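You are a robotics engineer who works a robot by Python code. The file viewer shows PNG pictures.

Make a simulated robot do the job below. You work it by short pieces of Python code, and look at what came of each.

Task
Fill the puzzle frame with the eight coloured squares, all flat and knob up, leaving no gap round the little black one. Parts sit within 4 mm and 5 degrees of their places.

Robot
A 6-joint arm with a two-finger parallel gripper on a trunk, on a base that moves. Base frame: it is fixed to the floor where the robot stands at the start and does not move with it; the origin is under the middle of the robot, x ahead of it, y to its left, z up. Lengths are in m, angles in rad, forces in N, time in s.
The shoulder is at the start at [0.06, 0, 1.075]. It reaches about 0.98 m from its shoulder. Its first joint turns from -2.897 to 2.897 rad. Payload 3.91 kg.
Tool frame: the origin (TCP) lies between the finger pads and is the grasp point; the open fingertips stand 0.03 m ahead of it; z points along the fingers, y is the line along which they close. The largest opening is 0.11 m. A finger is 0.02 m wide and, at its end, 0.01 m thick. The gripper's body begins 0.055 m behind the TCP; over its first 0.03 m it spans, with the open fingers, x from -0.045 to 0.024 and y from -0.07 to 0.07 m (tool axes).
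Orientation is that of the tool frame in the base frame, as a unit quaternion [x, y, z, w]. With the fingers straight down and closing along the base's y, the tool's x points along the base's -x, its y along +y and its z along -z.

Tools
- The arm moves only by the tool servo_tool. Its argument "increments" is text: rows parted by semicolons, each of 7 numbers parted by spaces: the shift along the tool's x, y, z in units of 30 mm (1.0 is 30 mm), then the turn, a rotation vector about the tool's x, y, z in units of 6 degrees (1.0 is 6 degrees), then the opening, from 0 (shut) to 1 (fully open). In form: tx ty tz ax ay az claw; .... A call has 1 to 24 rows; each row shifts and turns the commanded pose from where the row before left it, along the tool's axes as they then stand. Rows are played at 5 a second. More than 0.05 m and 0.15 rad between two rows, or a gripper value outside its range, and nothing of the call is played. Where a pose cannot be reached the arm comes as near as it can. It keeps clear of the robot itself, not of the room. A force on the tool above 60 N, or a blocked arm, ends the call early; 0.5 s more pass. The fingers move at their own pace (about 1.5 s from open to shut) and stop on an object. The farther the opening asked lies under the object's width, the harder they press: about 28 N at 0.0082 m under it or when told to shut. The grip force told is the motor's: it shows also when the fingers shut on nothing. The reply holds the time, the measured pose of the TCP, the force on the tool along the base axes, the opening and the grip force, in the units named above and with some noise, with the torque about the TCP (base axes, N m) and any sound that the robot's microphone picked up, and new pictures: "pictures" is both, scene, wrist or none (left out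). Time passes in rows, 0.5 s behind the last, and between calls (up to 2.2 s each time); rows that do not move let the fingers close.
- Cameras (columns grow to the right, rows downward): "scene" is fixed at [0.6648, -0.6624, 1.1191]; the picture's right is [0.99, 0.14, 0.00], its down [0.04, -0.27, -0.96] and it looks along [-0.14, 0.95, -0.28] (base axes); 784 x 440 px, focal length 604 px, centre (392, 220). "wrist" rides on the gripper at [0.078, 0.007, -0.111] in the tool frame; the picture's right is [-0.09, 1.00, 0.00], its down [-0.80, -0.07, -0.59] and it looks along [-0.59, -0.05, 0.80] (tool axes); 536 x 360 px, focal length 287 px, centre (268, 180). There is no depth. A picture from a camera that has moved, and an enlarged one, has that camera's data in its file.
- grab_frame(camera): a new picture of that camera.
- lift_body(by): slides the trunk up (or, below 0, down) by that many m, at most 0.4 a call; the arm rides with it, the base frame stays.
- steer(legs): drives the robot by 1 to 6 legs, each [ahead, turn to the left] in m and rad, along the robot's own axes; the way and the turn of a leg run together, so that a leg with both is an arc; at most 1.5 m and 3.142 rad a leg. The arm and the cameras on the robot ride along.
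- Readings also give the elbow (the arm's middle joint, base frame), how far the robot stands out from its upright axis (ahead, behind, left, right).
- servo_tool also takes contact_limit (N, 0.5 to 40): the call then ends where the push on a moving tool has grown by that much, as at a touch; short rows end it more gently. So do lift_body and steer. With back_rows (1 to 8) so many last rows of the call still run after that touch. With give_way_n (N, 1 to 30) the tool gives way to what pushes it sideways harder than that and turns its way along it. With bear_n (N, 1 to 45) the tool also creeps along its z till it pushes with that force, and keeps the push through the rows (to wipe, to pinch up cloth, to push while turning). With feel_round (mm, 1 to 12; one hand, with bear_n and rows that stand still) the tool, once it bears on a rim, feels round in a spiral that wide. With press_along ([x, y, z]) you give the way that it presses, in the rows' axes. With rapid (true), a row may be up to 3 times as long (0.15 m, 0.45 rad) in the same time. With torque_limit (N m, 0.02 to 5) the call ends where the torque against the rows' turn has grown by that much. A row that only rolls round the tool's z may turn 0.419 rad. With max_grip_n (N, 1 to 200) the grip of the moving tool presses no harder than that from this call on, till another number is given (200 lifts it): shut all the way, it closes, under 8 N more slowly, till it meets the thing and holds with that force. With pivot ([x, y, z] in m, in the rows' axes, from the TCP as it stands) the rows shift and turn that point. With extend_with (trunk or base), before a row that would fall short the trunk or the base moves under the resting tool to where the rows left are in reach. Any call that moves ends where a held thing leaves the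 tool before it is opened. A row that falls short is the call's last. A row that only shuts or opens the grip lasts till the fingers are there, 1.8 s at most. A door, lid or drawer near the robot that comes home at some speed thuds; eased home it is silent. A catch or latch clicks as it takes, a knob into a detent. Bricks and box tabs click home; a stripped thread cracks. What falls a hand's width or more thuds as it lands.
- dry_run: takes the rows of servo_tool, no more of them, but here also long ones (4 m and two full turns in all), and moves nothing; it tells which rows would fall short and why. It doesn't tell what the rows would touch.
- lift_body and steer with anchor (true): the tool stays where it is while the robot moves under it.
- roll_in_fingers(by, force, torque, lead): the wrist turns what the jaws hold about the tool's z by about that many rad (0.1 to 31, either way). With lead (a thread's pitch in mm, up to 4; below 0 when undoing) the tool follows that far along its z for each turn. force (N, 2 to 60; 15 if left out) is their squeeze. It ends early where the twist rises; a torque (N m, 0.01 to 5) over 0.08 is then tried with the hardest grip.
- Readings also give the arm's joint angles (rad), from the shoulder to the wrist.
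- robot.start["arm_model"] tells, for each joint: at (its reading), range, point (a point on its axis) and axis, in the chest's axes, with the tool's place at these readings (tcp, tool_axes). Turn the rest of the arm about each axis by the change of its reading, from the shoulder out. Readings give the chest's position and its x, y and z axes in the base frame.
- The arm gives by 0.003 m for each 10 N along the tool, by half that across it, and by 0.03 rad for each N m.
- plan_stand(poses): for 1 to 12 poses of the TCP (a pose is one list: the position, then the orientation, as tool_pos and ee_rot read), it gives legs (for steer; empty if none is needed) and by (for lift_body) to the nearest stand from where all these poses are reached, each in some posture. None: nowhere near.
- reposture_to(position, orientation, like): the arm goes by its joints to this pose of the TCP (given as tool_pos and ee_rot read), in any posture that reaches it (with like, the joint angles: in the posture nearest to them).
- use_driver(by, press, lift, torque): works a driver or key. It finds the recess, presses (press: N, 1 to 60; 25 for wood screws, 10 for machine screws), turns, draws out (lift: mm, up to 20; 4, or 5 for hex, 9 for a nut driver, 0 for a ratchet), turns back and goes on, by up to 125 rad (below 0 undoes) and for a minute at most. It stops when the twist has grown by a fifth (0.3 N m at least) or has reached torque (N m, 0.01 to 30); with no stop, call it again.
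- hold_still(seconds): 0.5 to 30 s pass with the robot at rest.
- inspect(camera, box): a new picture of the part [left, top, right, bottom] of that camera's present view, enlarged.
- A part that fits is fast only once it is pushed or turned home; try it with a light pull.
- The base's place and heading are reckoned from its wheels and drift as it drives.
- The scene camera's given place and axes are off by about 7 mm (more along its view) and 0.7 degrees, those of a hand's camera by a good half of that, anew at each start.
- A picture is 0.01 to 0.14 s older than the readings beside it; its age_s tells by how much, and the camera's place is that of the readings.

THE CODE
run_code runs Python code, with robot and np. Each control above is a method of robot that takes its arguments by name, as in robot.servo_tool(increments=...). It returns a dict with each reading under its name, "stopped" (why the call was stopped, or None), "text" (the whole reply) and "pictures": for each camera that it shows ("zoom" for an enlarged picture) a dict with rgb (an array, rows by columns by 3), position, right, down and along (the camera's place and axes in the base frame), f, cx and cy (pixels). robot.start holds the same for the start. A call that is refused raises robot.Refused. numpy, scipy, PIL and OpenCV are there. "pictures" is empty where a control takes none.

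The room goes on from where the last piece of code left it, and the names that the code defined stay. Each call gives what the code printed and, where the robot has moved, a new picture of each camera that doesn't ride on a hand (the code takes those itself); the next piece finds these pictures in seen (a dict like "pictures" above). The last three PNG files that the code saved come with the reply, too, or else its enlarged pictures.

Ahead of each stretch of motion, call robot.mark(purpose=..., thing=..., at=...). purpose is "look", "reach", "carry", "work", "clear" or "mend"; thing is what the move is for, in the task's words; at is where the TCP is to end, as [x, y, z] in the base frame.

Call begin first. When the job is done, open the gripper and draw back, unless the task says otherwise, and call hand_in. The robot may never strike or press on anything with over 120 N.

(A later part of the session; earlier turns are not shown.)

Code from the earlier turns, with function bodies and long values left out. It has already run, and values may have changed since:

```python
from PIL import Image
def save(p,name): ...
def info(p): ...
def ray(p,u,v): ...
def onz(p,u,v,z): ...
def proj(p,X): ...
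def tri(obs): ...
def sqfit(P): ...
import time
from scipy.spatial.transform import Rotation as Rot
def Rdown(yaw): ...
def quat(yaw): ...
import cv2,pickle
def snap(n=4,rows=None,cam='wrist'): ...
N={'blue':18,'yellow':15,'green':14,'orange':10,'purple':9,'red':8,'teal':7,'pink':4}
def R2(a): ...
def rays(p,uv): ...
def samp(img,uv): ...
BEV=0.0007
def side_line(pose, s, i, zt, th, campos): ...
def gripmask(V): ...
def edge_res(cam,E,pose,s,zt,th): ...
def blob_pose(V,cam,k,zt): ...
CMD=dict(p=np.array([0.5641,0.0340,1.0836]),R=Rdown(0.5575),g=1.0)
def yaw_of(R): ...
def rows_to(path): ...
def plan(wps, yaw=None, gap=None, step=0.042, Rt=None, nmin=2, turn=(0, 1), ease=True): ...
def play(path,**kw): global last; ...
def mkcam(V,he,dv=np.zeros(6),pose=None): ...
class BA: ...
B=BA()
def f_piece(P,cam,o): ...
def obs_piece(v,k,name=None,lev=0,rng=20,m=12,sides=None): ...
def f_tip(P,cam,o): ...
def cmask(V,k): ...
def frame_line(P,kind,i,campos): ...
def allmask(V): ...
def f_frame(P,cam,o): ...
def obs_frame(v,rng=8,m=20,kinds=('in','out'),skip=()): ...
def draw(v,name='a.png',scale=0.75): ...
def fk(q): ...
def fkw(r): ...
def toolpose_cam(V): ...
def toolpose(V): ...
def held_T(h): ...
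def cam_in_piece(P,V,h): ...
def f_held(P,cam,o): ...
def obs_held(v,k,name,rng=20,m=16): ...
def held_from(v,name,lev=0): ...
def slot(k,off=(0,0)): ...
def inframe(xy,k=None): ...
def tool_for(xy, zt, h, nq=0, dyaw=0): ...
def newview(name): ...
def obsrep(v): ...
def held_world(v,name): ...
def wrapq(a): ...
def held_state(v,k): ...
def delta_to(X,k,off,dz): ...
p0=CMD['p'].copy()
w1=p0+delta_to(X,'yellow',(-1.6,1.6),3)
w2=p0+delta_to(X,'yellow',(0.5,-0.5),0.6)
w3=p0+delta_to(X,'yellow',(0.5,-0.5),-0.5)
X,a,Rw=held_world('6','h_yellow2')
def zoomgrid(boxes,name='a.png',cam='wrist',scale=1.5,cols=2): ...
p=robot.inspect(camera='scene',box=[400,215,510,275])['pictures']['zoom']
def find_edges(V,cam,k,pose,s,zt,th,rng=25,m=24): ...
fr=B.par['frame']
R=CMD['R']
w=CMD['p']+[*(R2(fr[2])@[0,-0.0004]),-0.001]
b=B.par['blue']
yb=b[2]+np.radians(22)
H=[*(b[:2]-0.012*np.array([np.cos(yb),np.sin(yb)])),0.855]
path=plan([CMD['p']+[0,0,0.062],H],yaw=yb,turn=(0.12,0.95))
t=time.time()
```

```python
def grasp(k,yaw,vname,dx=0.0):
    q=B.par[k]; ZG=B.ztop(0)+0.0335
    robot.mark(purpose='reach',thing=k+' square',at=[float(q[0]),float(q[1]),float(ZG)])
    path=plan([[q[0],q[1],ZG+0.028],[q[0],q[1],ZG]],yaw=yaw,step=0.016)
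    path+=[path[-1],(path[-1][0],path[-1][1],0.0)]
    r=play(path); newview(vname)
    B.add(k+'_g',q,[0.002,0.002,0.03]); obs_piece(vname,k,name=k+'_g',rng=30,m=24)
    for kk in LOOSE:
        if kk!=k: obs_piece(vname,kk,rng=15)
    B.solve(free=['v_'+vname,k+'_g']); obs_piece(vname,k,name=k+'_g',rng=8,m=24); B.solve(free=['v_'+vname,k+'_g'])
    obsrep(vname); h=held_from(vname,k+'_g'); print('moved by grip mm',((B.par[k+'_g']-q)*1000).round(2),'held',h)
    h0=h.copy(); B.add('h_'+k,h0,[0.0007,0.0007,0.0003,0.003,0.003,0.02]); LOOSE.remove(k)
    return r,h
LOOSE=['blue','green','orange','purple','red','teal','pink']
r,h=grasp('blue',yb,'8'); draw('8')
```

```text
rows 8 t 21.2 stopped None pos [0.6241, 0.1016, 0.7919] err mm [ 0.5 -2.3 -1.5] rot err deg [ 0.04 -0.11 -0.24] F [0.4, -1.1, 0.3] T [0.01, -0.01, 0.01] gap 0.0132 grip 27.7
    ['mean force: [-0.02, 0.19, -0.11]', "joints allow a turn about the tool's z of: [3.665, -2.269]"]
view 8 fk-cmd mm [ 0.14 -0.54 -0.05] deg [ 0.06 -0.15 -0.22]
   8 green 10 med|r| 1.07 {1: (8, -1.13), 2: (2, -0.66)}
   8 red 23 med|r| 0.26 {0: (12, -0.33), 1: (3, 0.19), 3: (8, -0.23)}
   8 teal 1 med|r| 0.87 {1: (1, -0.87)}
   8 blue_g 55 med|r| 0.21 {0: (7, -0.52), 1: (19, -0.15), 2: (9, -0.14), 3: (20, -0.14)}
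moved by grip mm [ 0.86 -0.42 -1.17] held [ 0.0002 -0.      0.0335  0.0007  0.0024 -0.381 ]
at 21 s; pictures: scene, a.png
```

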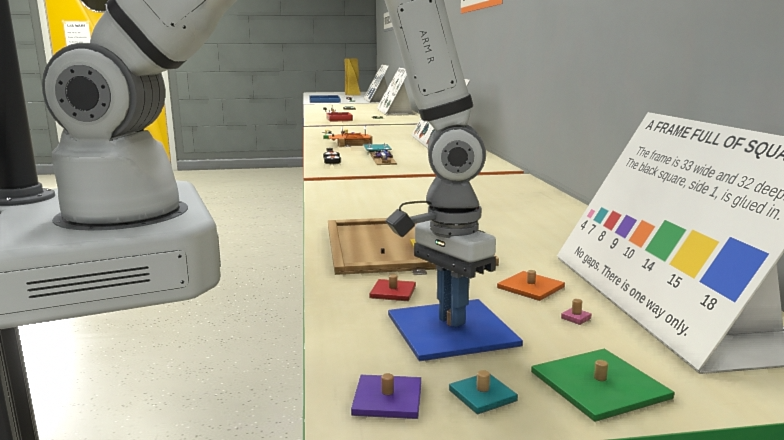

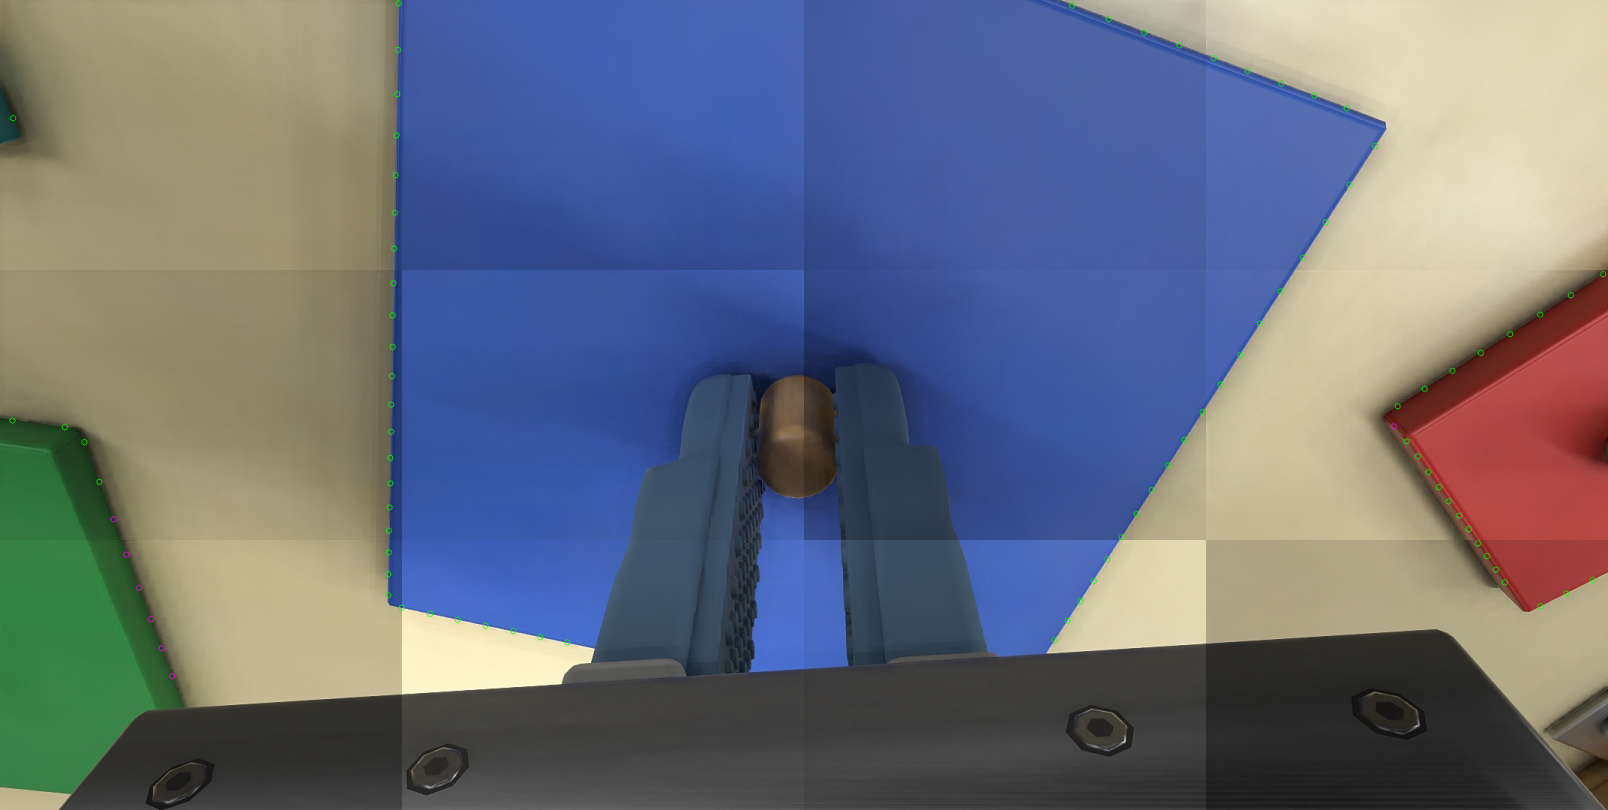

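```python
PLACED=['yellow']
B.add('yellow_p',[*slot('yellow',(0.6,-0.5)),B.par['frame'][2]],[0.002,0.002,0.02])
def measure(v,k,rng=14):
    free=['v_'+v]+(['h_'+k] if k else [])+[kk+'_p' for kk in PLACED]
    for rg,rf in ((rng,rng-4),(7,4)):
        if k: obs_held(v,k,'h_'+k,rng=rg,m=20)
        obs_frame(v,rng=rf,m=26)
        for kk in LOOSE: obs_piece(v,kk,rng=rg)
        for kk in PLACED: obs_placed(v,kk,k,rng=rg)
        B.solve(free=free)
    obsrep(v); print('v',(B.par['v_'+v]*1000).round(2),'+-',(B.sd['v_'+v]*1000).round(2))
    for kk in PLACED: print('  ',kk,'placed at',inframe(B.par[kk+'_p'],kk).round(2),np.degrees(wrapq(B.par[kk+'_p'][2]-B.par['frame'][2])).round(2),'+-',(B.sd[kk+'_p']*1000).round(2))
    if k: print('h',(B.par['h_'+k]*1000).round(2)); return held_state(v,k)
def box_mask(V,cam,corners,dil):
    m=np.zeros(V['rgb'].shape[:2],np.uint8)
    C=np.array(corners); C=C[(C-cam['position'])@cam['along']>0.02]
    if len(C)>2: cv2.fillConvexPoly(m,cv2.convexHull(proj(cam,C).astype(np.int32)),1)
    return cv2.dilate(m,np.ones((dil,dil),np.uint8))>0
def corners(pose,s,zt,th): return [[*(pose[:2]+R2(pose[2])@[a*s/2,b*s/2]),z] for a in(-1,1) for b in(-1,1) for z in(zt,zt-th)]
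def obs_placed(v,kk,held,rng):
    obs_piece(v,kk,name=kk+'_p',lev=1,rng=rng,m=20)
    if not(B.obs[-1].get('v')==v and B.obs[-1]['name']==kk+'_p'): return
    o=B.obs[-1];V=B.views[v];cam=B.cam(v);E=o['E'];keep=np.ones(len(E),bool); P=B.par
    # drop points that the held piece hides, and foot edges that a neighbour or the rim hides
    if held:
        m=box_mask(V,cam_in_piece(P,V,P['h_'+held]),corners(np.zeros(3),B.size(held),0,P['th'][0]),17)
        keep&=~m[E[:,2].astype(int),E[:,1].astype(int)]
    D=rays(cam,E[:,1:]); Xt=cam['position']+D*((B.ztop(1)-cam['position'][2])/D[:,2])[:,None]
    for j,e in enumerate(E):
        if side_line(P[kk+'_p'],B.size(kk),int(e[0]),0,0,cam['position'])[3]:
            _,t,n,_=side_line(P[kk+'_p'],B.size(kk),int(e[0]),0,0,cam['position'])
            x=Xt[j,:2]+n[:2]*0.003; f=inframe(x)
            if abs(f[0])>128 or abs(f[1])>132: keep[j]=False
            for k2 in PLACED:
                if k2!=kk and np.abs(inframe(x,k2)).max()<N[k2]*4+1: keep[j]=False
    o['E']=E[keep]
    if not keep.any(): B.obs.pop()
def carry(k,off,vname,nq=0,lift=0.058,hov=0.015):
    h=B.par['h_'+k]; T,yw=tool_for(slot(k,off),B.ztop(1),h,nq); print('target',T,np.degrees(yw),'from yaw',np.degrees(yaw_of(CMD['R'])))
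    robot.mark(purpose='carry',thing=k+' square',at=[float(x) for x in T])
    top=CMD['p'][2]+lift
    path=plan([[*CMD['p'][:2],top],[T[0],T[1],top],T+[0,0,hov]],yaw=yw,step=0.04,turn=(0.1,0.85))
    r=play(path); newview(vname); return measure(vname,k)
X,da=carry('blue',(-1.5,0.3),'9'); draw('9')
```

```text
target [0.5481 0.5482 0.7994] 38.03300125857175 from yaw 46.14421135657582
rows 15 t 24.8 stopped None pos [0.5489, 0.547, 0.8134] err mm [ 0.8 -1.2 -1. ] rot err deg [-0.18  0.18  0.03] F [0.3, -0.4, -1.1] T [0.01, -0.02, -0.01] gap 0.0131 grip 27.9
    ["joints allow a turn about the tool's z of: [2.618, -3.142]"]
view 9 fk-cmd mm [ 0.38 -0.11 -0.49] deg [-0.11  0.17  0.06]
   9 h_blue 45 med|r| 0.10 {0: (6, -0.06), 1: (16, 0.0), 2: (7, -0.14), 3: (16, 0.03)}
   9 frame_in 1 med|r| 0.19 {1: (1, -0.19)}
   9 frame_out 26 med|r| 0.06 {0: (12, 0.02), 1: (14, 0.01)}
   9 yellow_p 13 med|r| 0.05 {0: (13, 0.0)}
v [-0.26  0.01 -0.15 -0.28  0.6  -0.18] +- [0.3  0.3  0.31 1.1  1.25 0.95]
   yellow placed at [ 0.57 -0.5 ] -0.11 +- [0.57 1.92 2.42]
h [   0.25   -0.09   33.54    2.38    0.93 -380.87]
blue off slot mm [-1.55  0.08] above seat 14.35 yaw off deg 0.06 tilt [0.0058 0.0009]
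at 25 s; pictures: scene, a.png
```

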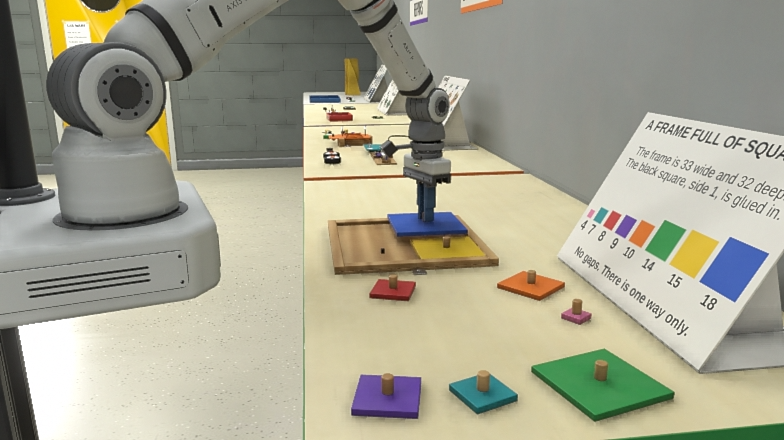

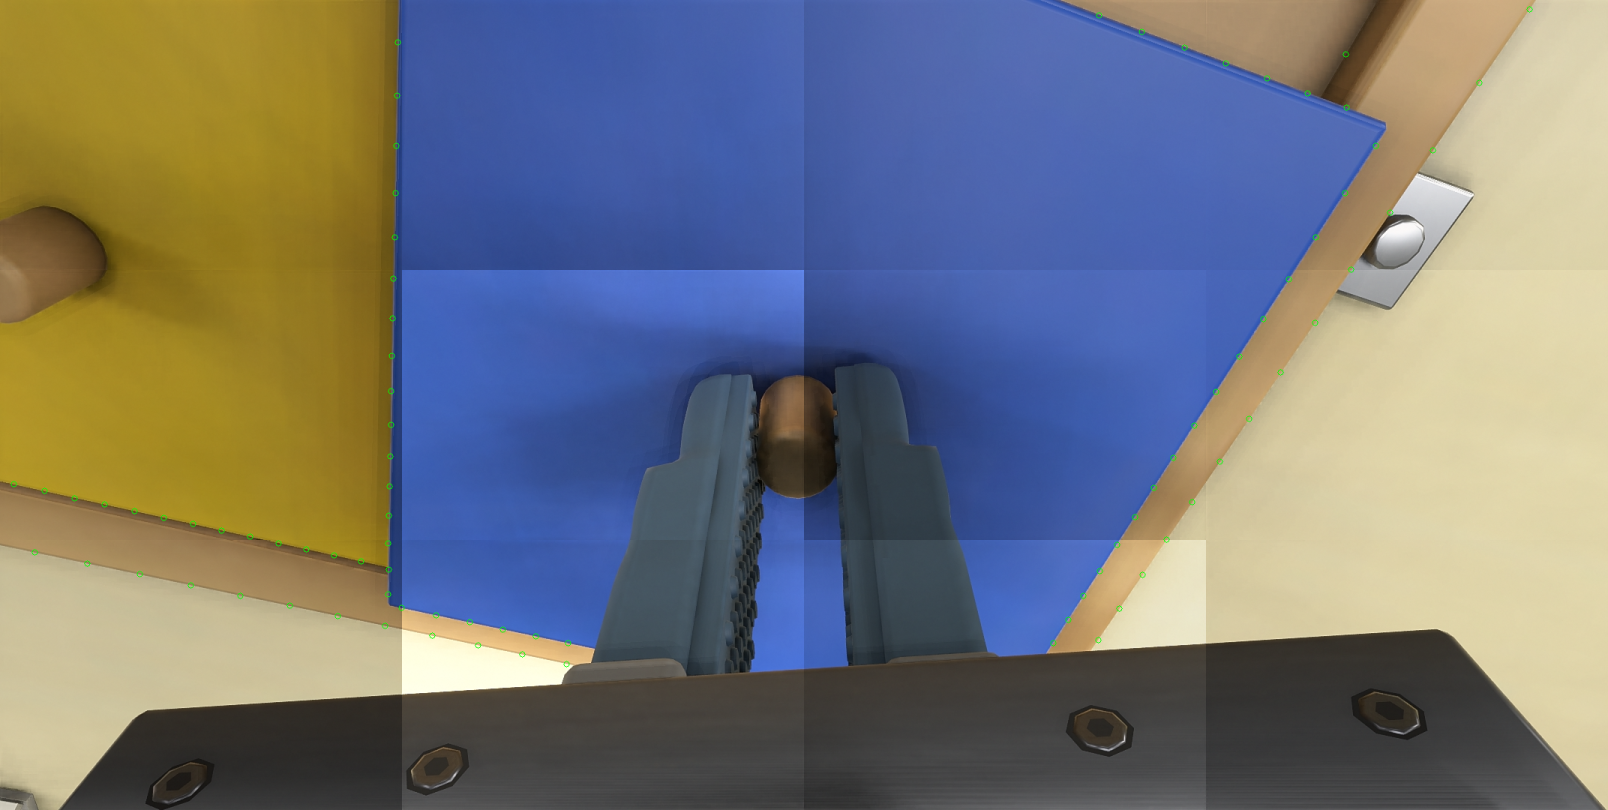

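```python
def lower(k,X,da,mid,end,vname,zend=-0.9,lim=10):
    p0=CMD['p'].copy(); R=Rot.from_euler('z',-da).as_matrix()@CMD['R']
    wa=p0+delta_to(X,k,mid,11); w1=p0+delta_to(X,k,mid,3); w2=p0+delta_to(X,k,end,0.6); w3=p0+delta_to(X,k,end,zend)
    path=[(w,R,0.0) for w in (wa,(wa+w1)/2,w1,(w1+w2)/2,w2,w3)]
    robot.mark(purpose='carry',thing=k+' square',at=[float(x) for x in w3])
    r=play(path,contact_limit=lim); newview(vname); return measure(vname,k)
X,da=lower('blue',X,da,(-1.2,-0.1),(0.5,0.6),'10'); draw('10')
```

```text
rows 6 t 26.2 stopped None pos [0.5515, 0.5478, 0.7995] err mm [ 1.6 -1.5  0.3] rot err deg [-0.18  0.18  0.09] F [-0.9, -0.7, 0.3] T [0.09, -0.03, -0.04] gap 0.0131 grip 27.8
    ["joints allow a turn about the tool's z of: [2.618, -3.142]"]
view 10 fk-cmd mm [ 0.11 -0.12  0.78] deg [-0.02  0.11  0.06]
   10 h_blue 45 med|r| 0.10 {0: (6, 0.06), 1: (16, 0.05), 2: (7, -0.2), 3: (16, -0.12)}
   10 frame_in 1 med|r| 0.22 {1: (1, -0.22)}
   10 frame_out 20 med|r| 0.12 {0: (9, -0.02), 1: (11, 0.02)}
   10 yellow_p 31 med|r| 0.20 {0: (12, 0.04), 1: (19, 0.02)}
v [ 0.24 -0.12  0.02 -0.21  0.84  0.58] +- [0.27 0.3  0.28 1.12 1.11 0.91]
   yellow placed at [ 0.53 -2.75] -0.21 +- [0.1  0.32 1.2 ]
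h [   0.23   -0.07   33.55    2.19    0.72 -380.98]
blue off slot mm [0.74 0.47] above seat 0.52 yaw off deg 0.03 tilt [ 0.0046 -0.0008]
at 26 s; pictures: scene, a.png
```

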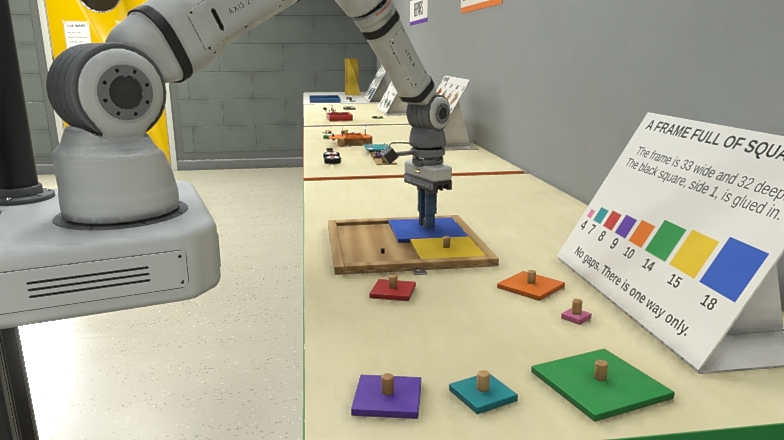

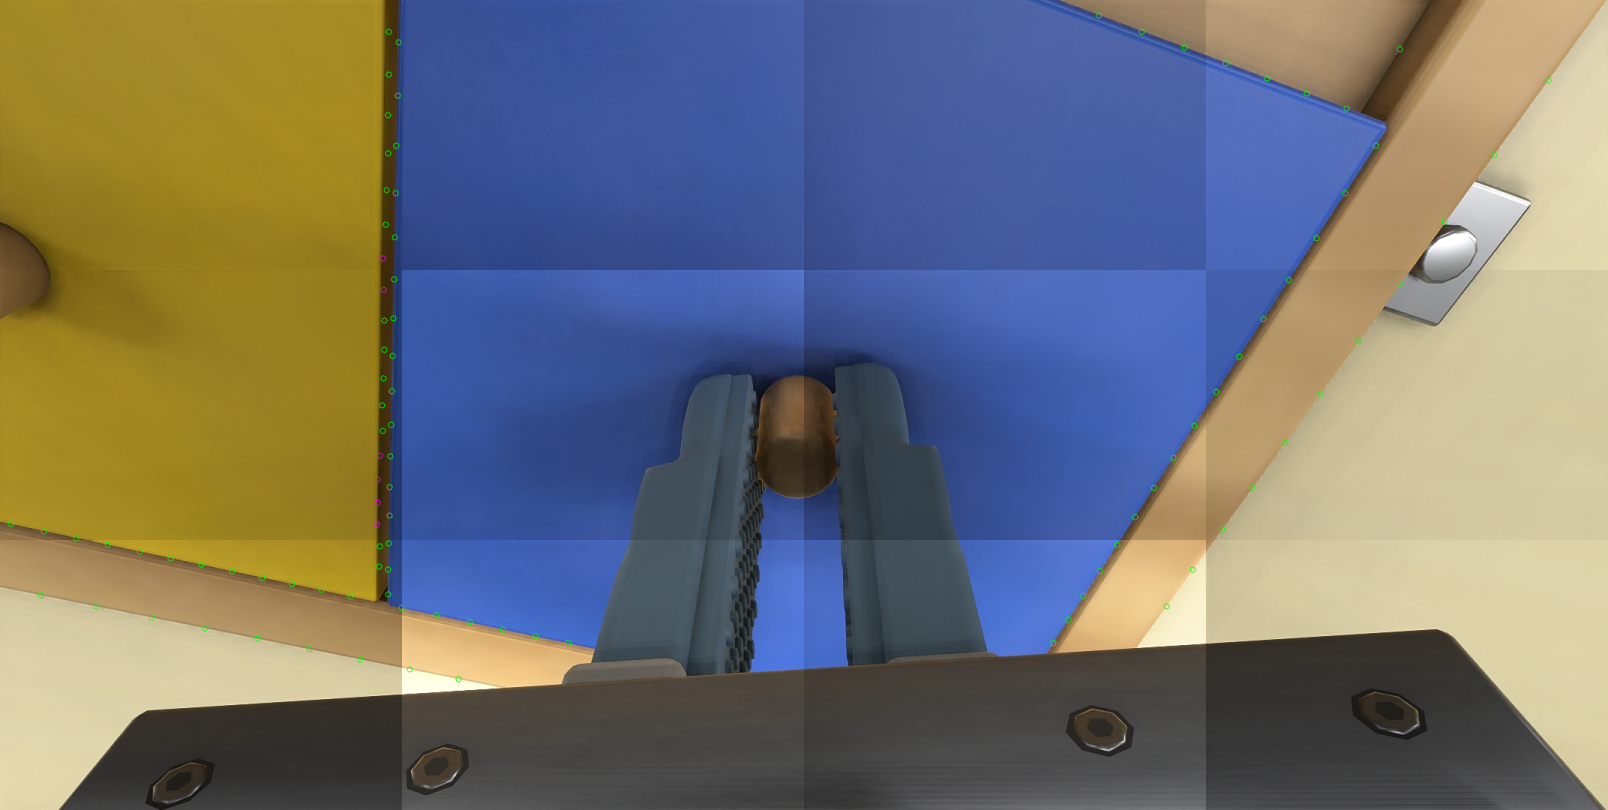

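```python
def obs_placed(v,kk,held,rng):
    obs_piece(v,kk,name=kk+'_p',lev=1,rng=rng,m=20)
    if not(B.obs[-1].get('v')==v and B.obs[-1]['name']==kk+'_p'): return
    o=B.obs[-1];V=B.views[v];cam=B.cam(v);E=o['E'];keep=np.ones(len(E),bool); P=B.par; c=cam['position']
    m=box_mask(V,cam_in_piece(P,V,P['h_'+held]),corners(np.zeros(3),B.size(held),0,P['th'][0]),17) if held else np.zeros(V['rgb'].shape[:2],bool)
    keep&=~m[E[:,2].astype(int),E[:,1].astype(int)]
    D=rays(cam,E[:,1:])
    for j,e in enumerate(E):
        Q,t,n,fc=side_line(P[kk+'_p'],B.size(kk),int(e[0]),B.ztop(1),P['th'][0],c)
        Y=c+D[j]*(Q[2]-c[2])/D[j,2]; Q=Q+t*((Y-Q)@t)+n*BEV
        u=proj(cam,Q).astype(int)
        if 0<=u[1]<m.shape[0] and 0<=u[0]<m.shape[1] and m[u[1],u[0]]: keep[j]=False
        if fc:
            x=Q[:2]+n[:2]*0.004; f=inframe(x)
            if abs(f[0])>128 or abs(f[1])>132: keep[j]=False
            for k2 in PLACED+([held] if held else []):
                if k2!=kk and np.abs(inframe(x,k2)).max()<N[k2]*4+1 and (k2!=held or cam['tp'][2]<0.805): keep[j]=False
    o['E']=E[keep]
    if not keep.any(): B.obs.pop()
B.par['yellow_p']=B.prior['yellow_p'][0].copy()
X,da=measure('10','blue',rng=8)
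def release_and_go(k,X,da,nxt,yaw,vname,gap=0.034,dz=0.0,hz=0.855):
    B.add(k+'_p',[X[0],X[1],B.par['frame'][2]+da],[0.0005,0.0005,0.005]); PLACED.append(k)
    R=CMD['R']; w=CMD['p']+[0,0,dz/1000]
    robot.mark(purpose='clear',thing=k+' square',at=[float(w[0]),float(w[1]),0.85])
    r=play(([(w,R,0.0)] if dz else [])+[(w,R,gap/0.11)])
    q=B.par[nxt]; H=[*(q[:2]-0.012*np.array([np.cos(yaw),np.sin(yaw)])),hz]
    robot.mark(purpose='reach',thing=nxt+' square',at=[float(q[0]),float(q[1]),0.793])
    r=play(plan([CMD['p']+[0,0,0.062],H],yaw=yaw,turn=(0.12,0.95),step=0.046))
    newview(vname)
    for rg in (20,8):
        for kk in LOOSE: obs_piece(vname,kk,rng=rg,m=16)
        obs_frame(vname,rng=rg//2)
        B.solve(free=['v_'+vname]+([nxt] if rg==8 else []))
    obsrep(vname); print(nxt,B.par[nxt],'v',(B.par['v_'+vname]*1000).round(2))
yg=B.par['green'][2]
release_and_go('blue',X,da,'green',yg,'11'); draw('11')
```

```text
10 h_blue 45 med|r| 0.10 {0: (6, 0.06), 1: (16, 0.05), 2: (7, -0.2), 3: (16, -0.12)}
   10 frame_in 1 med|r| 0.32 {1: (1, -0.32)}
   10 frame_out 20 med|r| 0.09 {0: (9, 0.01), 1: (11, 0.01)}
   10 yellow_p 12 med|r| 0.03 {0: (12, 0.01)}
v [ 0.13 -0.14  0.06 -0.59  0.21 -0.04] +- [0.28 0.3  0.28 1.15 1.21 1.  ]
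   yellow placed at [ 0.56 -0.5 ] -0.11 +- [0.56 1.92 1.66]
h [   0.23   -0.07   33.55    2.19    0.72 -380.98]
blue off slot mm [0.65 0.46] above seat 0.56 yaw off deg -0.0 tilt [ 0.004  -0.0004]
rows 1 t 27.0 stopped None pos [0.5517, 0.5479, 0.7991] err mm [ 1.8 -1.4 -0.1] rot err deg [-0.15  0.07  0.09] F [-0.6, -0.4, 0.4] T [0.01, 0.0, 0.03] gap 0.0341 grip 0.1
    ['mean force: [-0.24, -0.4, 0.23]', "joints allow a turn about the tool's z of: [2.618, -3.142]"]
rows 17 t 30.8 stopped None pos [0.791, -0.0247, 0.8559] err mm [ 1.9 -2.   0.9] rot err deg [0.   0.   0.13] F [0.4, 0.4, -0.2] T [-0.01, 0.0, 0.02] gap 0.0341 grip 0.2
    ["joints allow a turn about the tool's z of: [3.665, -2.269]"]
view 11 fk-cmd mm [ 1.   -0.31  0.86] deg [-0.1  -0.2   0.08]
   11 green 50 med|r| 0.05 {0: (8, 0.06), 1: (14, -0.01), 2: (16, 0.01), 3: (12, 0.04)}
   11 orange 9 med|r| 0.30 {0: (8, 0.3), 3: (1, -0.1)}
   11 pink 51 med|r| 0.11 {0: (15, -7.95), 1: (7, -0.11), 2: (16, 0.08), 3: (13, -0.02)}
green [ 0.7995 -0.0165  0.5447] v [ 0.32 -0.55 -0.39  1.85  0.82 -1.49]
at 31 s; pictures: scene, a.png
```

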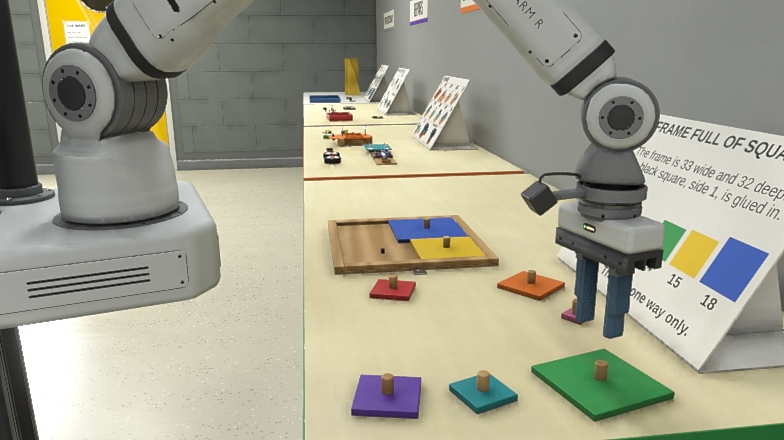

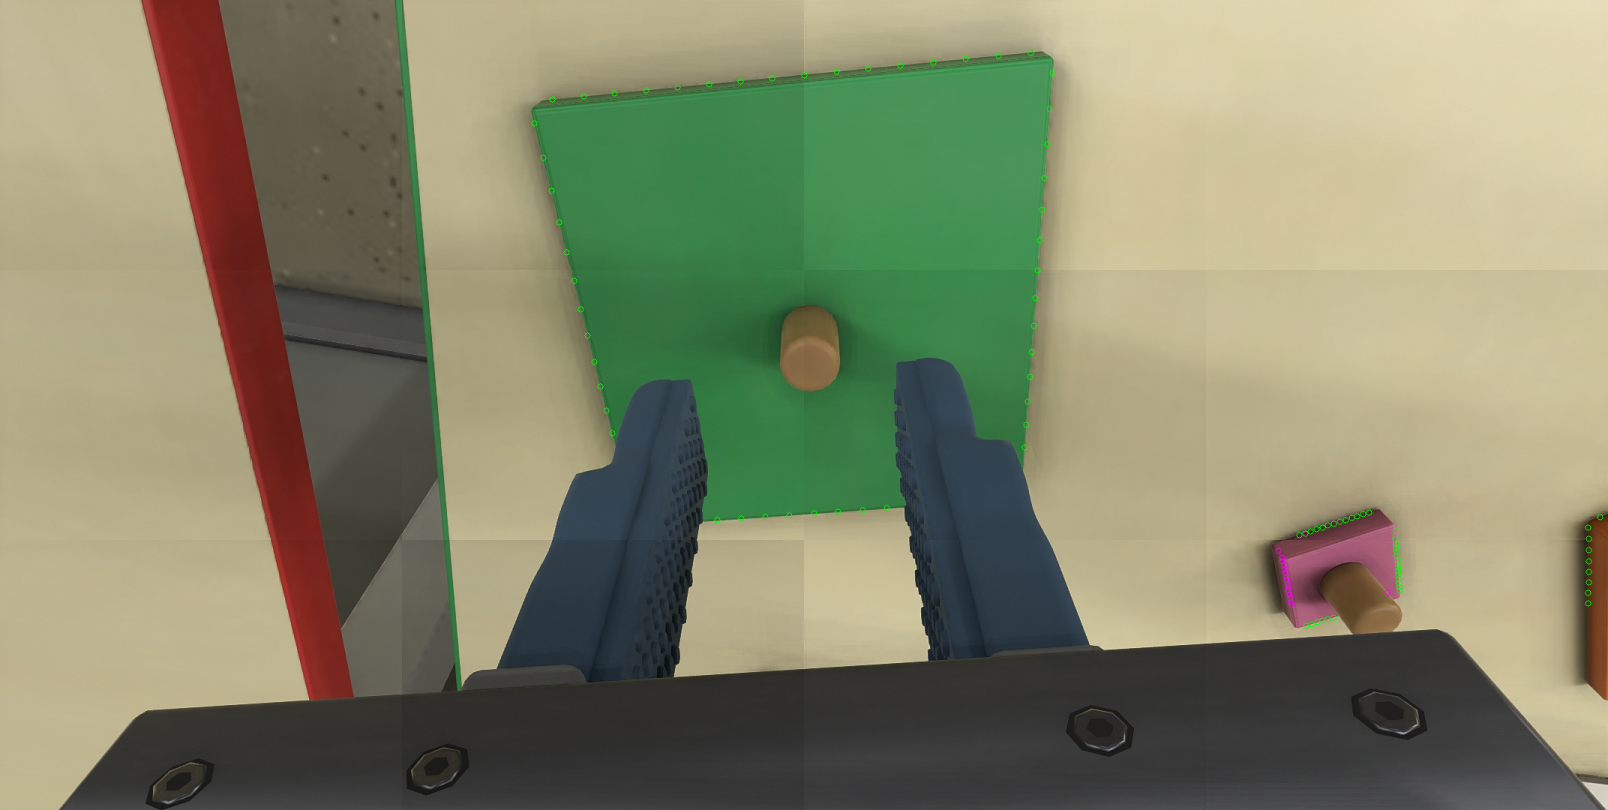

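```python
def cmask(V,k):
    if 'hsv' not in V: V['hsv']=cv2.cvtColor(V['rgb'],cv2.COLOR_RGB2HSV_FULL)
    h=V['hsv'][...,0]*(360/256.);s=V['hsv'][...,1]/255.;v=V['hsv'][...,2]/255.
    lo,hi,smin={'blue':(216,240,0.2),'teal':(150,196,0.22),'green':(95,148,0.25),'purple':(246,310,0.2),'red':(349,374,0.42),'pink':(318,368,0.25),'orange':(12,29,0.64),'yellow':(40,58,0.6)}[k]
    return ((h-lo)%360<hi-lo)&(s>smin)&(v>0.12)
V=B.views['11']; V.pop('m_pink'); obs_piece('11','pink',rng=8); obsrep('11')
r,h=grasp('green',B.par['green'][2],'12')
assert 0.011<r['finger_gap']<0.015 and abs(h[0])<0.004
X,da=carry('green',(0.4,-1.5),'13'); draw('13')
```

```text
11 green 50 med|r| 0.05 {0: (8, 0.06), 1: (14, -0.01), 2: (16, 0.01), 3: (12, 0.04)}
   11 orange 9 med|r| 0.30 {0: (8, 0.3), 3: (1, -0.1)}
   11 pink 42 med|r| 0.14 {0: (12, 1.0), 1: (6, -0.06), 2: (12, 0.14), 3: (12, 0.05)}
rows 8 t 33.2 stopped None pos [0.8011, -0.0182, 0.7929] err mm [ 1.6 -1.7 -0.5] rot err deg [-0.11 -0.03  0.11] F [-0.4, 0.0, 0.0] T [0.04, 0.02, 0.0] gap 0.0128 grip 27.4
    ['mean force: [-0.03, -0.06, -0.14]', "joints allow a turn about the tool's z of: [3.665, -2.269]"]
view 12 fk-cmd mm [-0.18 -0.3   0.4 ] deg [-0.12 -0.08 -0.  ]
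   12 green_g 76 med|r| 0.08 {0: (9, -0.09), 1: (24, 0.02), 2: (19, -0.03), 3: (24, 0.02)}
moved by grip mm [-0.56 -0.56  0.47] held [0.0005 0.0001 0.0341 0.0028 0.0008 0.0005]
target [0.4234 0.5266 0.8   ] 16.177387398087774 from yaw 31.210894255291187
rows 21 t 37.8 stopped None pos [0.424, 0.5235, 0.8135] err mm [ 0.6 -3.1 -1.5] rot err deg [ 0.02 -0.11  0.26] F [-0.9, -0.4, -1.2] T [0.01, -0.02, -0.02] gap 0.0128 grip 28.2
    ["joints allow a turn about the tool's z of: [2.094, -3.84]"]
view 13 fk-cmd mm [-0.84 -1.73 -0.44] deg [-0.04 -0.04  0.33]
   13 h_green 68 med|r| 0.15 {0: (8, -3.95), 1: (20, 0.09), 2: (20, -0.02), 3: (20, 0.02)}
   13 frame_in 21 med|r| 0.07 {2: (18, 0.01), 3: (3, 0.02)}
   13 frame_out 13 med|r| 0.08 {1: (13, 0.01)}
   13 yellow_p 20 med|r| 0.14 {2: (20, 0.03)}
   13 blue_p 6 med|r| 0.16 {1: (1, 0.63), 2: (2, -0.02), 3: (3, 0.17)}
v [ 0.23  1.05  0.55  0.8  -0.56 -0.87] +- [0.06 0.15 0.17 1.04 1.19 0.47]
   yellow placed at [ 0.58 -0.52] -0.06 +- [0.56 1.92 1.16]
   blue placed at [0.77 0.59] 0.02 +- [0.29 0.18 3.69]
h [-0.32  0.04 33.96  1.92  0.33 -0.26]
green off slot mm [ 0.51 -2.01] above seat 15.21 yaw off deg 0.24 tilt [-0.0004 -0.0018]
at 38 s; pictures: scene, a.png
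```

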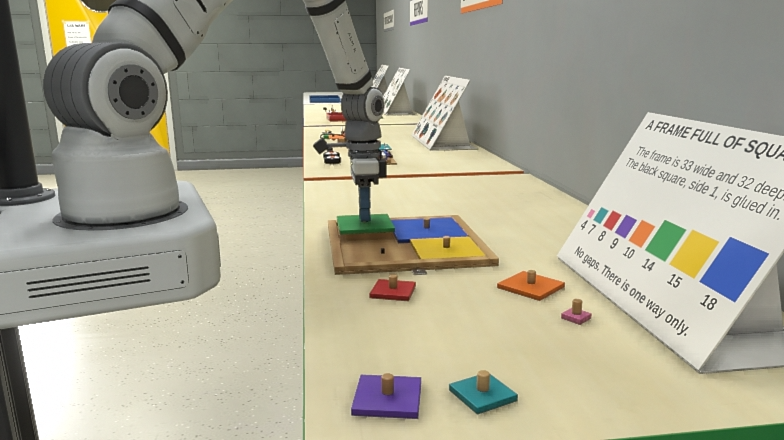

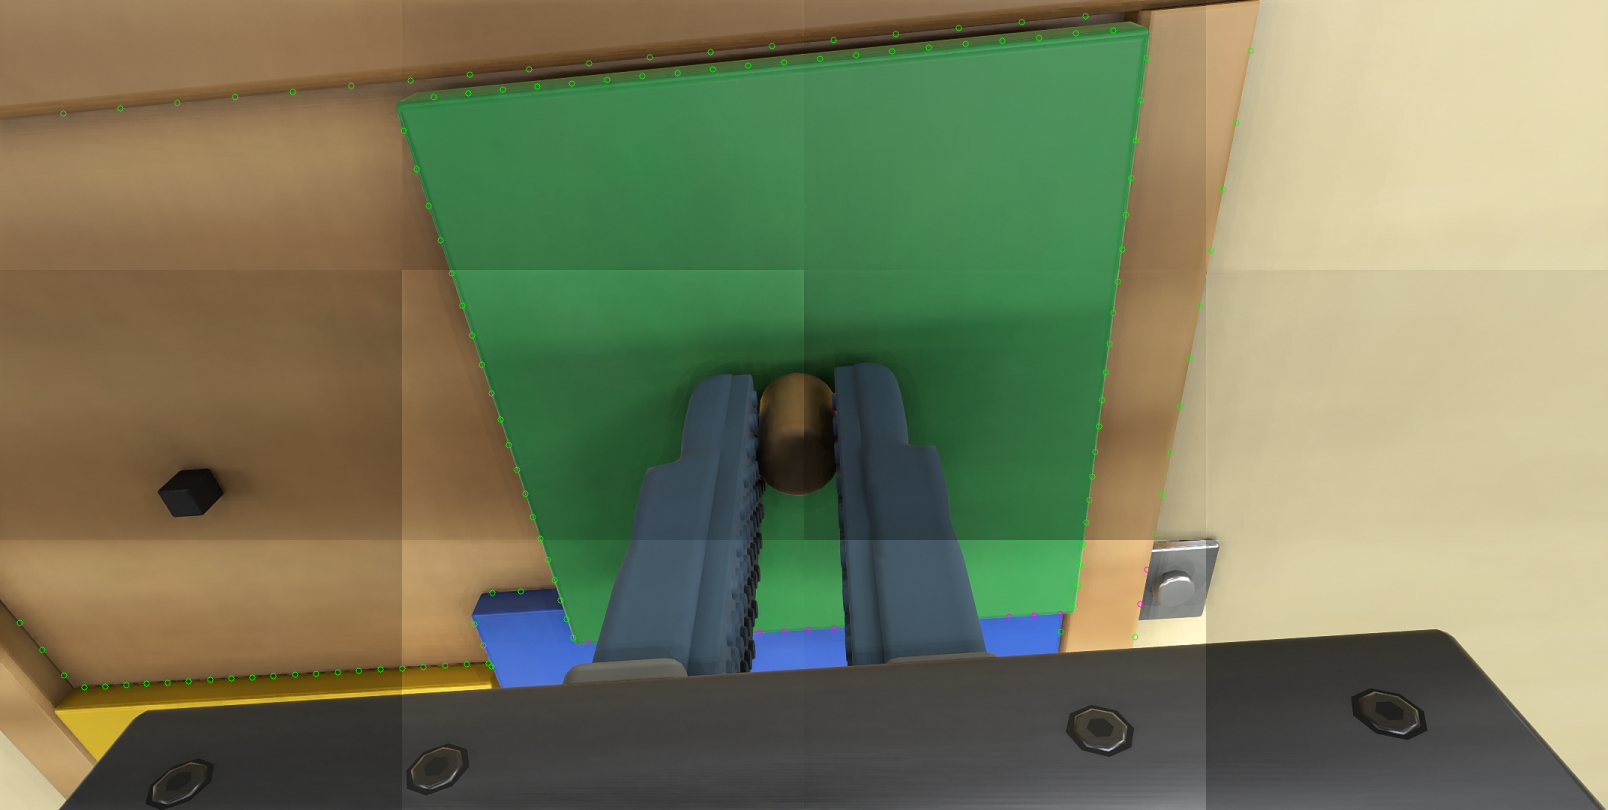

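```python
def obs_held(v,k,name,rng=20,m=16):
    V=B.views[v]; c=cam_in_piece(B.par,V,B.par[name]); E=find_edges(V,c,k,np.zeros(3),B.size(k),0,B.par['th'][0],rng=rng,m=m)
    E=E[[not side_line(np.zeros(3),B.size(k),int(i),0,0,c['position'])[3] for i in E[:,0]]]
    B.obs=[o for o in B.obs if not(o.get('v')==v and o['name']==name)]
    if len(E): B.obs.append(dict(v=v,name=name,k=k,E=E,fn=f_held))
B.par['h_green']=B.prior['h_green'][0].copy()
X,da=measure('13','green',rng=9)
assert abs(inframe(X,'green')[0])<1.5
X,da=lower('green',X,da,(0.5,-1.3),(-0.6,0.6),'14',zend=-0.8); draw('14')
```

```text
13 h_green 49 med|r| 0.07 {0: (9, 0.01), 1: (20, 0.03), 3: (20, -0.01)}
   13 frame_in 21 med|r| 0.08 {2: (18, 0.0), 3: (3, 0.02)}
   13 frame_out 13 med|r| 0.09 {1: (13, 0.0)}
   13 yellow_p 20 med|r| 0.13 {2: (20, 0.05)}
   13 blue_p 6 med|r| 0.16 {1: (1, 0.62), 2: (2, -0.02), 3: (3, 0.18)}
v [ 0.22  1.05  0.55  0.8  -0.57 -0.87] +- [0.06 0.15 0.17 1.04 1.19 0.47]
   yellow placed at [ 0.57 -0.52] -0.06 +- [0.56 1.92 1.16]
   blue placed at [0.77 0.58] 0.02 +- [0.29 0.18 3.69]
h [ 0.67  0.04 33.93  2.09 -1.07 -0.08]
green off slot mm [-0.47 -2.02] above seat 15.24 yaw off deg 0.25 tilt [-0.0017 -0.0024]
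rows 6 t 39.3 stopped None pos [0.4226, 0.5274, 0.7996] err mm [ 0.1 -1.7  0.7] rot err deg [0.   0.   0.06] F [-0.3, 0.1, 0.3] T [-0.02, 0.07, 0.02] gap 0.0128 grip 28.3
    ["joints allow a turn about the tool's z of: [2.094, -3.84]"]
view 14 fk-cmd mm [-0.36 -1.05  1.58] deg [-0.07  0.04  0.02]
   14 h_green 48 med|r| 0.48 {0: (8, 2.56), 1: (20, -0.4), 3: (20, 0.18)}
   14 frame_in 17 med|r| 0.03 {2: (17, -0.0)}
   14 frame_out 11 med|r| 0.04 {1: (11, -0.0)}
   14 blue_p 6 med|r| 0.18 {1: (1, 0.37), 2: (4, -0.03), 3: (1, 0.14)}
v [0.11 0.53 0.03 0.46 0.1  0.43] +- [0.05 0.13 0.15 1.37 1.27 0.52]
   yellow placed at [ 0.57 -0.52] -0.06 +- [0.56 1.92 0.95]
   blue placed at [0.76 0.61] 0.03 +- [0.26 0.15 3.24]
h [ 0.75 -0.   33.9   3.22 -3.25  0.79]
green off slot mm [-0.37  0.62] above seat 0.74 yaw off deg -0.19 tilt [-0.0015 -0.0032]
at 39 s; pictures: scene, a.png
```

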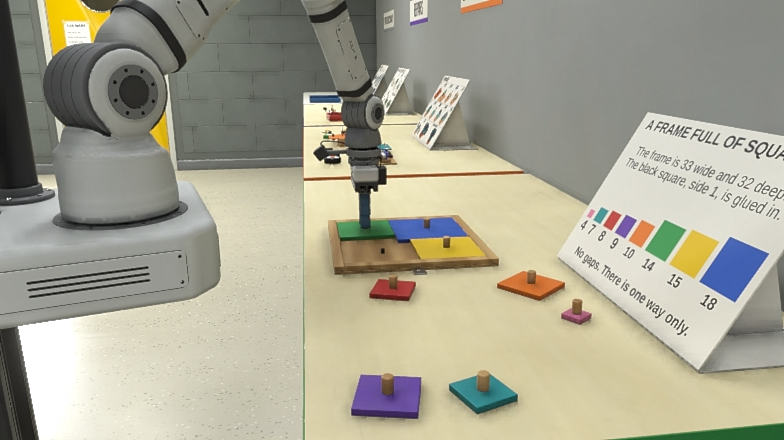

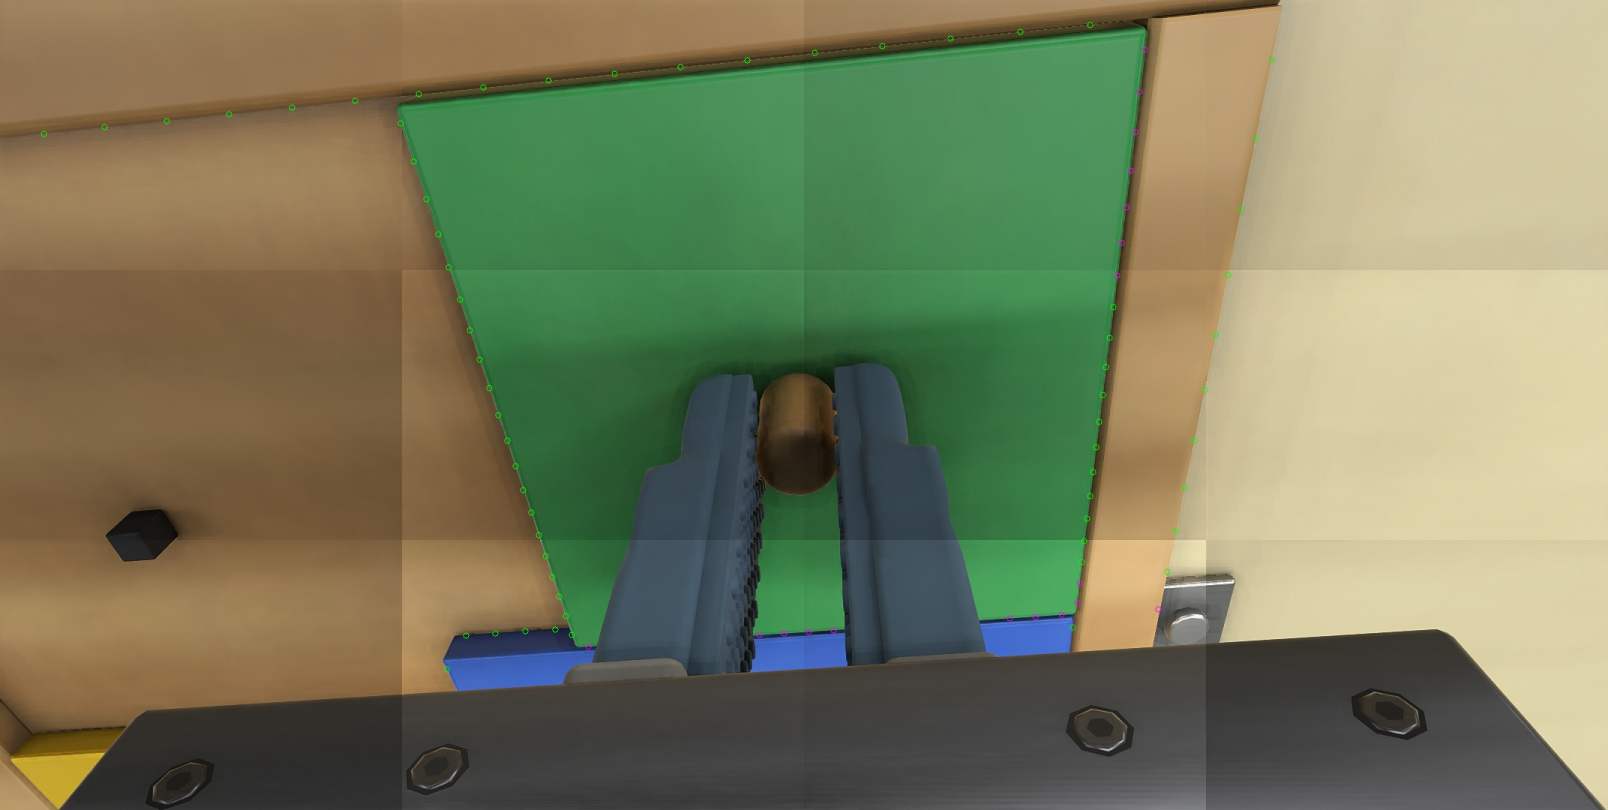

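```python
release_and_go('green',X,da,'purple',B.par['purple'][2],'15',hz=0.85); draw('15')
```

```text
rows 1 t 40.1 stopped None pos [0.4227, 0.5273, 0.7983] err mm [ 0.2 -1.8 -0.6] rot err deg [0.   0.   0.06] F [-0.3, -0.2, 0.2] T [0.0, 0.0, 0.04] gap 0.0341 grip 0.0
    ['mean force: [-0.2, -0.14, 0.59]', "joints allow a turn about the tool's z of: [2.094, -3.84]"]
rows 17 t 43.9 stopped None pos [0.5498, -0.0834, 0.8494] err mm [-0.1 -4.2 -0.6] rot err deg [0.11 0.   0.04] F [-0.1, 0.1, 0.1] T [0.01, -0.02, 0.01] gap 0.0341 grip 0.1
    ["joints allow a turn about the tool's z of: [3.316, -2.618]"]
view 15 fk-cmd mm [-0.33 -2.46  0.8 ] deg [ 0.12 -0.03 -0.03]
   15 purple 46 med|r| 0.09 {0: (11, 0.09), 1: (10, 0.08), 2: (16, 0.02), 3: (9, 0.06)}
   15 teal 20 med|r| 0.06 {2: (16, 0.08), 3: (4, 0.01)}
purple [ 0.5619 -0.0785  0.0492] v [ 0.02 -0.04 -0.06  0.5  -1.22  0.93]
at 44 s; pictures: scene, a.png
```

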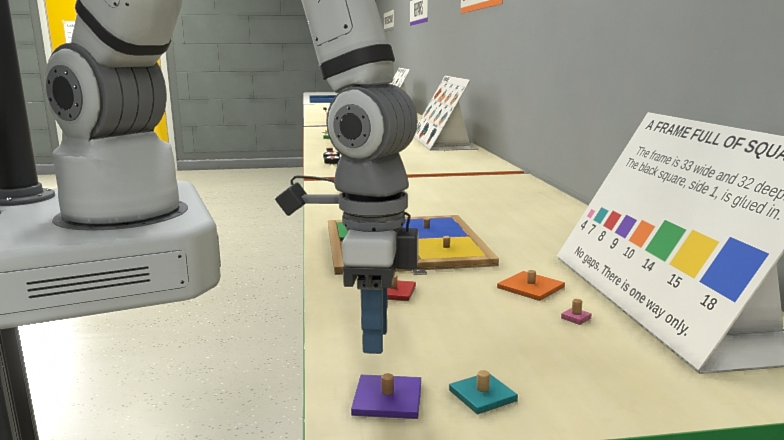

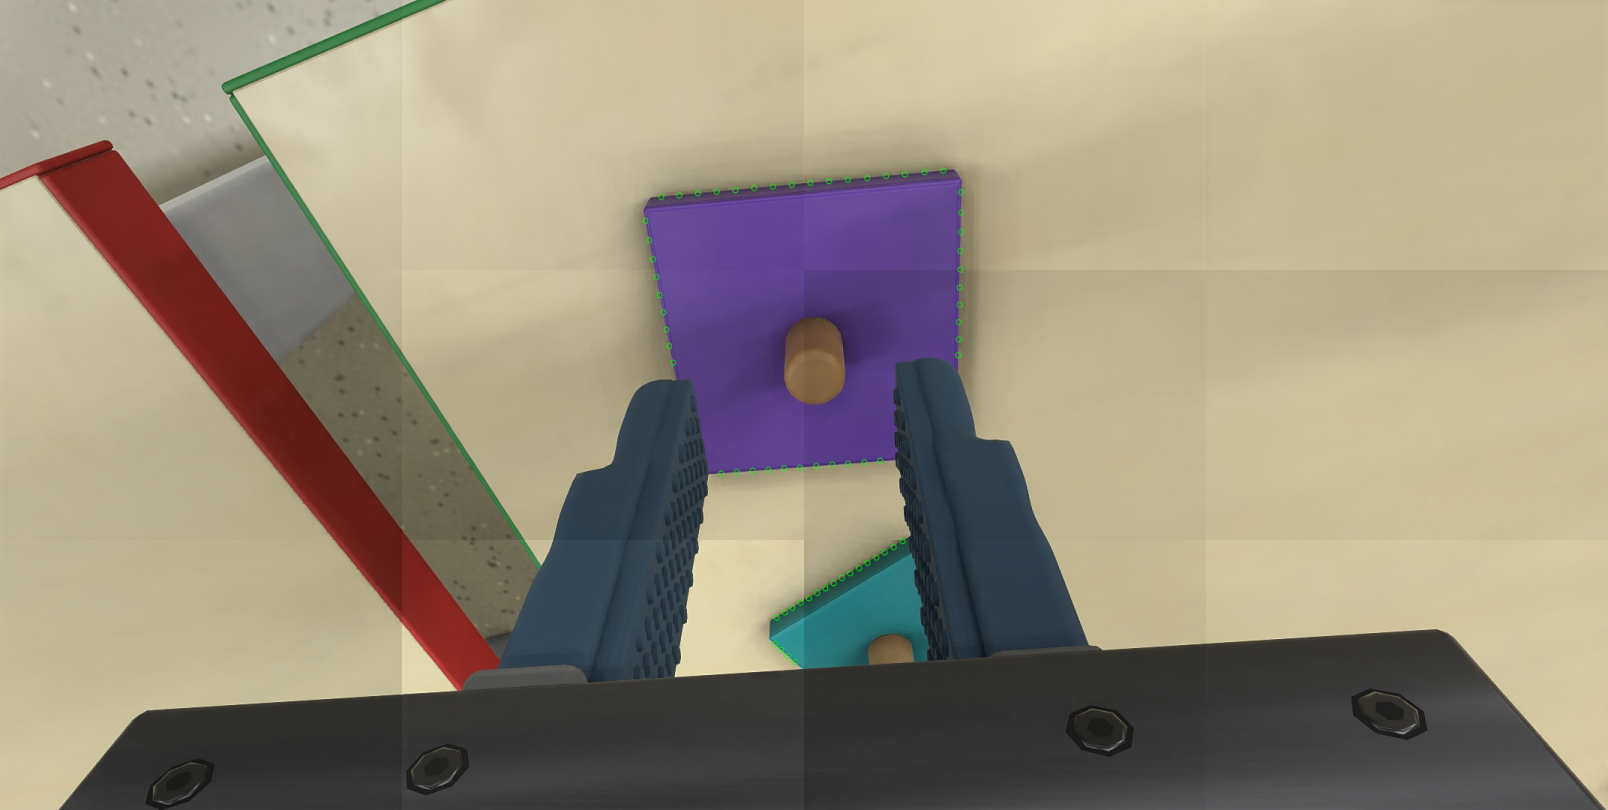

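```python
def sync(v,g=0.7):
    d=B.cam(v)['tp']-CMD['p']; CMD['p']=CMD['p']+g*d*[1,1,0.5]; print('sync mm',(d*1000).round(2))
sync('15')
r,h=grasp('purple',B.par['purple'][2],'16')
assert 0.011<r['finger_gap']<0.015 and abs(h[0])<0.004
X,da=carry('purple',(0.3,1.4),'17'); draw('17')
```

```text
sync mm [-0.31 -2.5   0.74]
rows 7 t 46.2 stopped None pos [0.5646, -0.0782, 0.7926] err mm [ 2.7  0.3 -0.8] rot err deg [0.   0.   0.04] F [-0.2, -0.2, 0.1] T [0.02, -0.01, 0.01] gap 0.0125 grip 28.2
    ['mean force: [-0.33, 0.08, 0.09]', "joints allow a turn about the tool's z of: [3.316, -2.618]"]
view 16 fk-cmd mm [1.13 0.7  0.08] deg [0.01 0.02 0.01]
   16 purple_g 75 med|r| 0.13 {0: (7, -0.24), 1: (24, 0.03), 2: (24, -0.04), 3: (20, 0.06)}
moved by grip mm [-0.66  0.6  -0.19] held [ 0.0018  0.      0.0334 -0.0004  0.0005 -0.0004]
target [0.4525 0.359  0.7993] 16.22758690889934 from yaw 2.8194315180721747
rows 15 t 49.6 stopped None pos [0.4533, 0.3593, 0.8129] err mm [ 0.8  0.3 -1.4] rot err deg [ 0.    0.   -0.02] F [0.3, 0.3, -0.1] T [-0.01, 0.02, -0.02] gap 0.0125 grip 28.1
    ["joints allow a turn about the tool's z of: [2.443, -3.491]"]
view 17 fk-cmd mm [-0.28  1.17 -0.16] deg [0.15 0.03 0.03]
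   17 h_purple 41 med|r| 0.16 {0: (5, -0.05), 1: (20, 0.05), 3: (16, 0.15)}
   17 frame_in 13 med|r| 0.12 {2: (13, -0.08)}
   17 frame_out 12 med|r| 0.07 {3: (12, 0.01)}
   17 red 45 med|r| 0.07 {0: (12, 0.03), 1: (12, 0.13), 2: (12, 0.0), 3: (9, 0.08)}
   17 blue_p 6 med|r| 0.09 {2: (4, -0.04), 3: (2, 0.22)}
   17 green_p 33 med|r| 0.06 {0: (13, -0.01), 3: (20, -0.01)}
v [ 0.35  0.31 -0.2  -0.31  0.98  0.91] +- [0.05 0.06 0.11 0.46 0.93 0.27]
   yellow placed at [ 0.57 -0.52] -0.06 +- [0.56 1.92 0.95]
   blue placed at [0.77 0.58] 0.03 +- [0.24 0.15 3.09]
   green placed at [0.24 0.25] -0.17 +- [0.1  0.15 1.05]
h [ 2.14  0.01 33.01 -1.05 -2.36 -1.07]
purple off slot mm [0.46 2.88] above seat 15.0 yaw off deg 0.04 tilt [-0.001 -0.002]
at 50 s; pictures: scene, a.png
```

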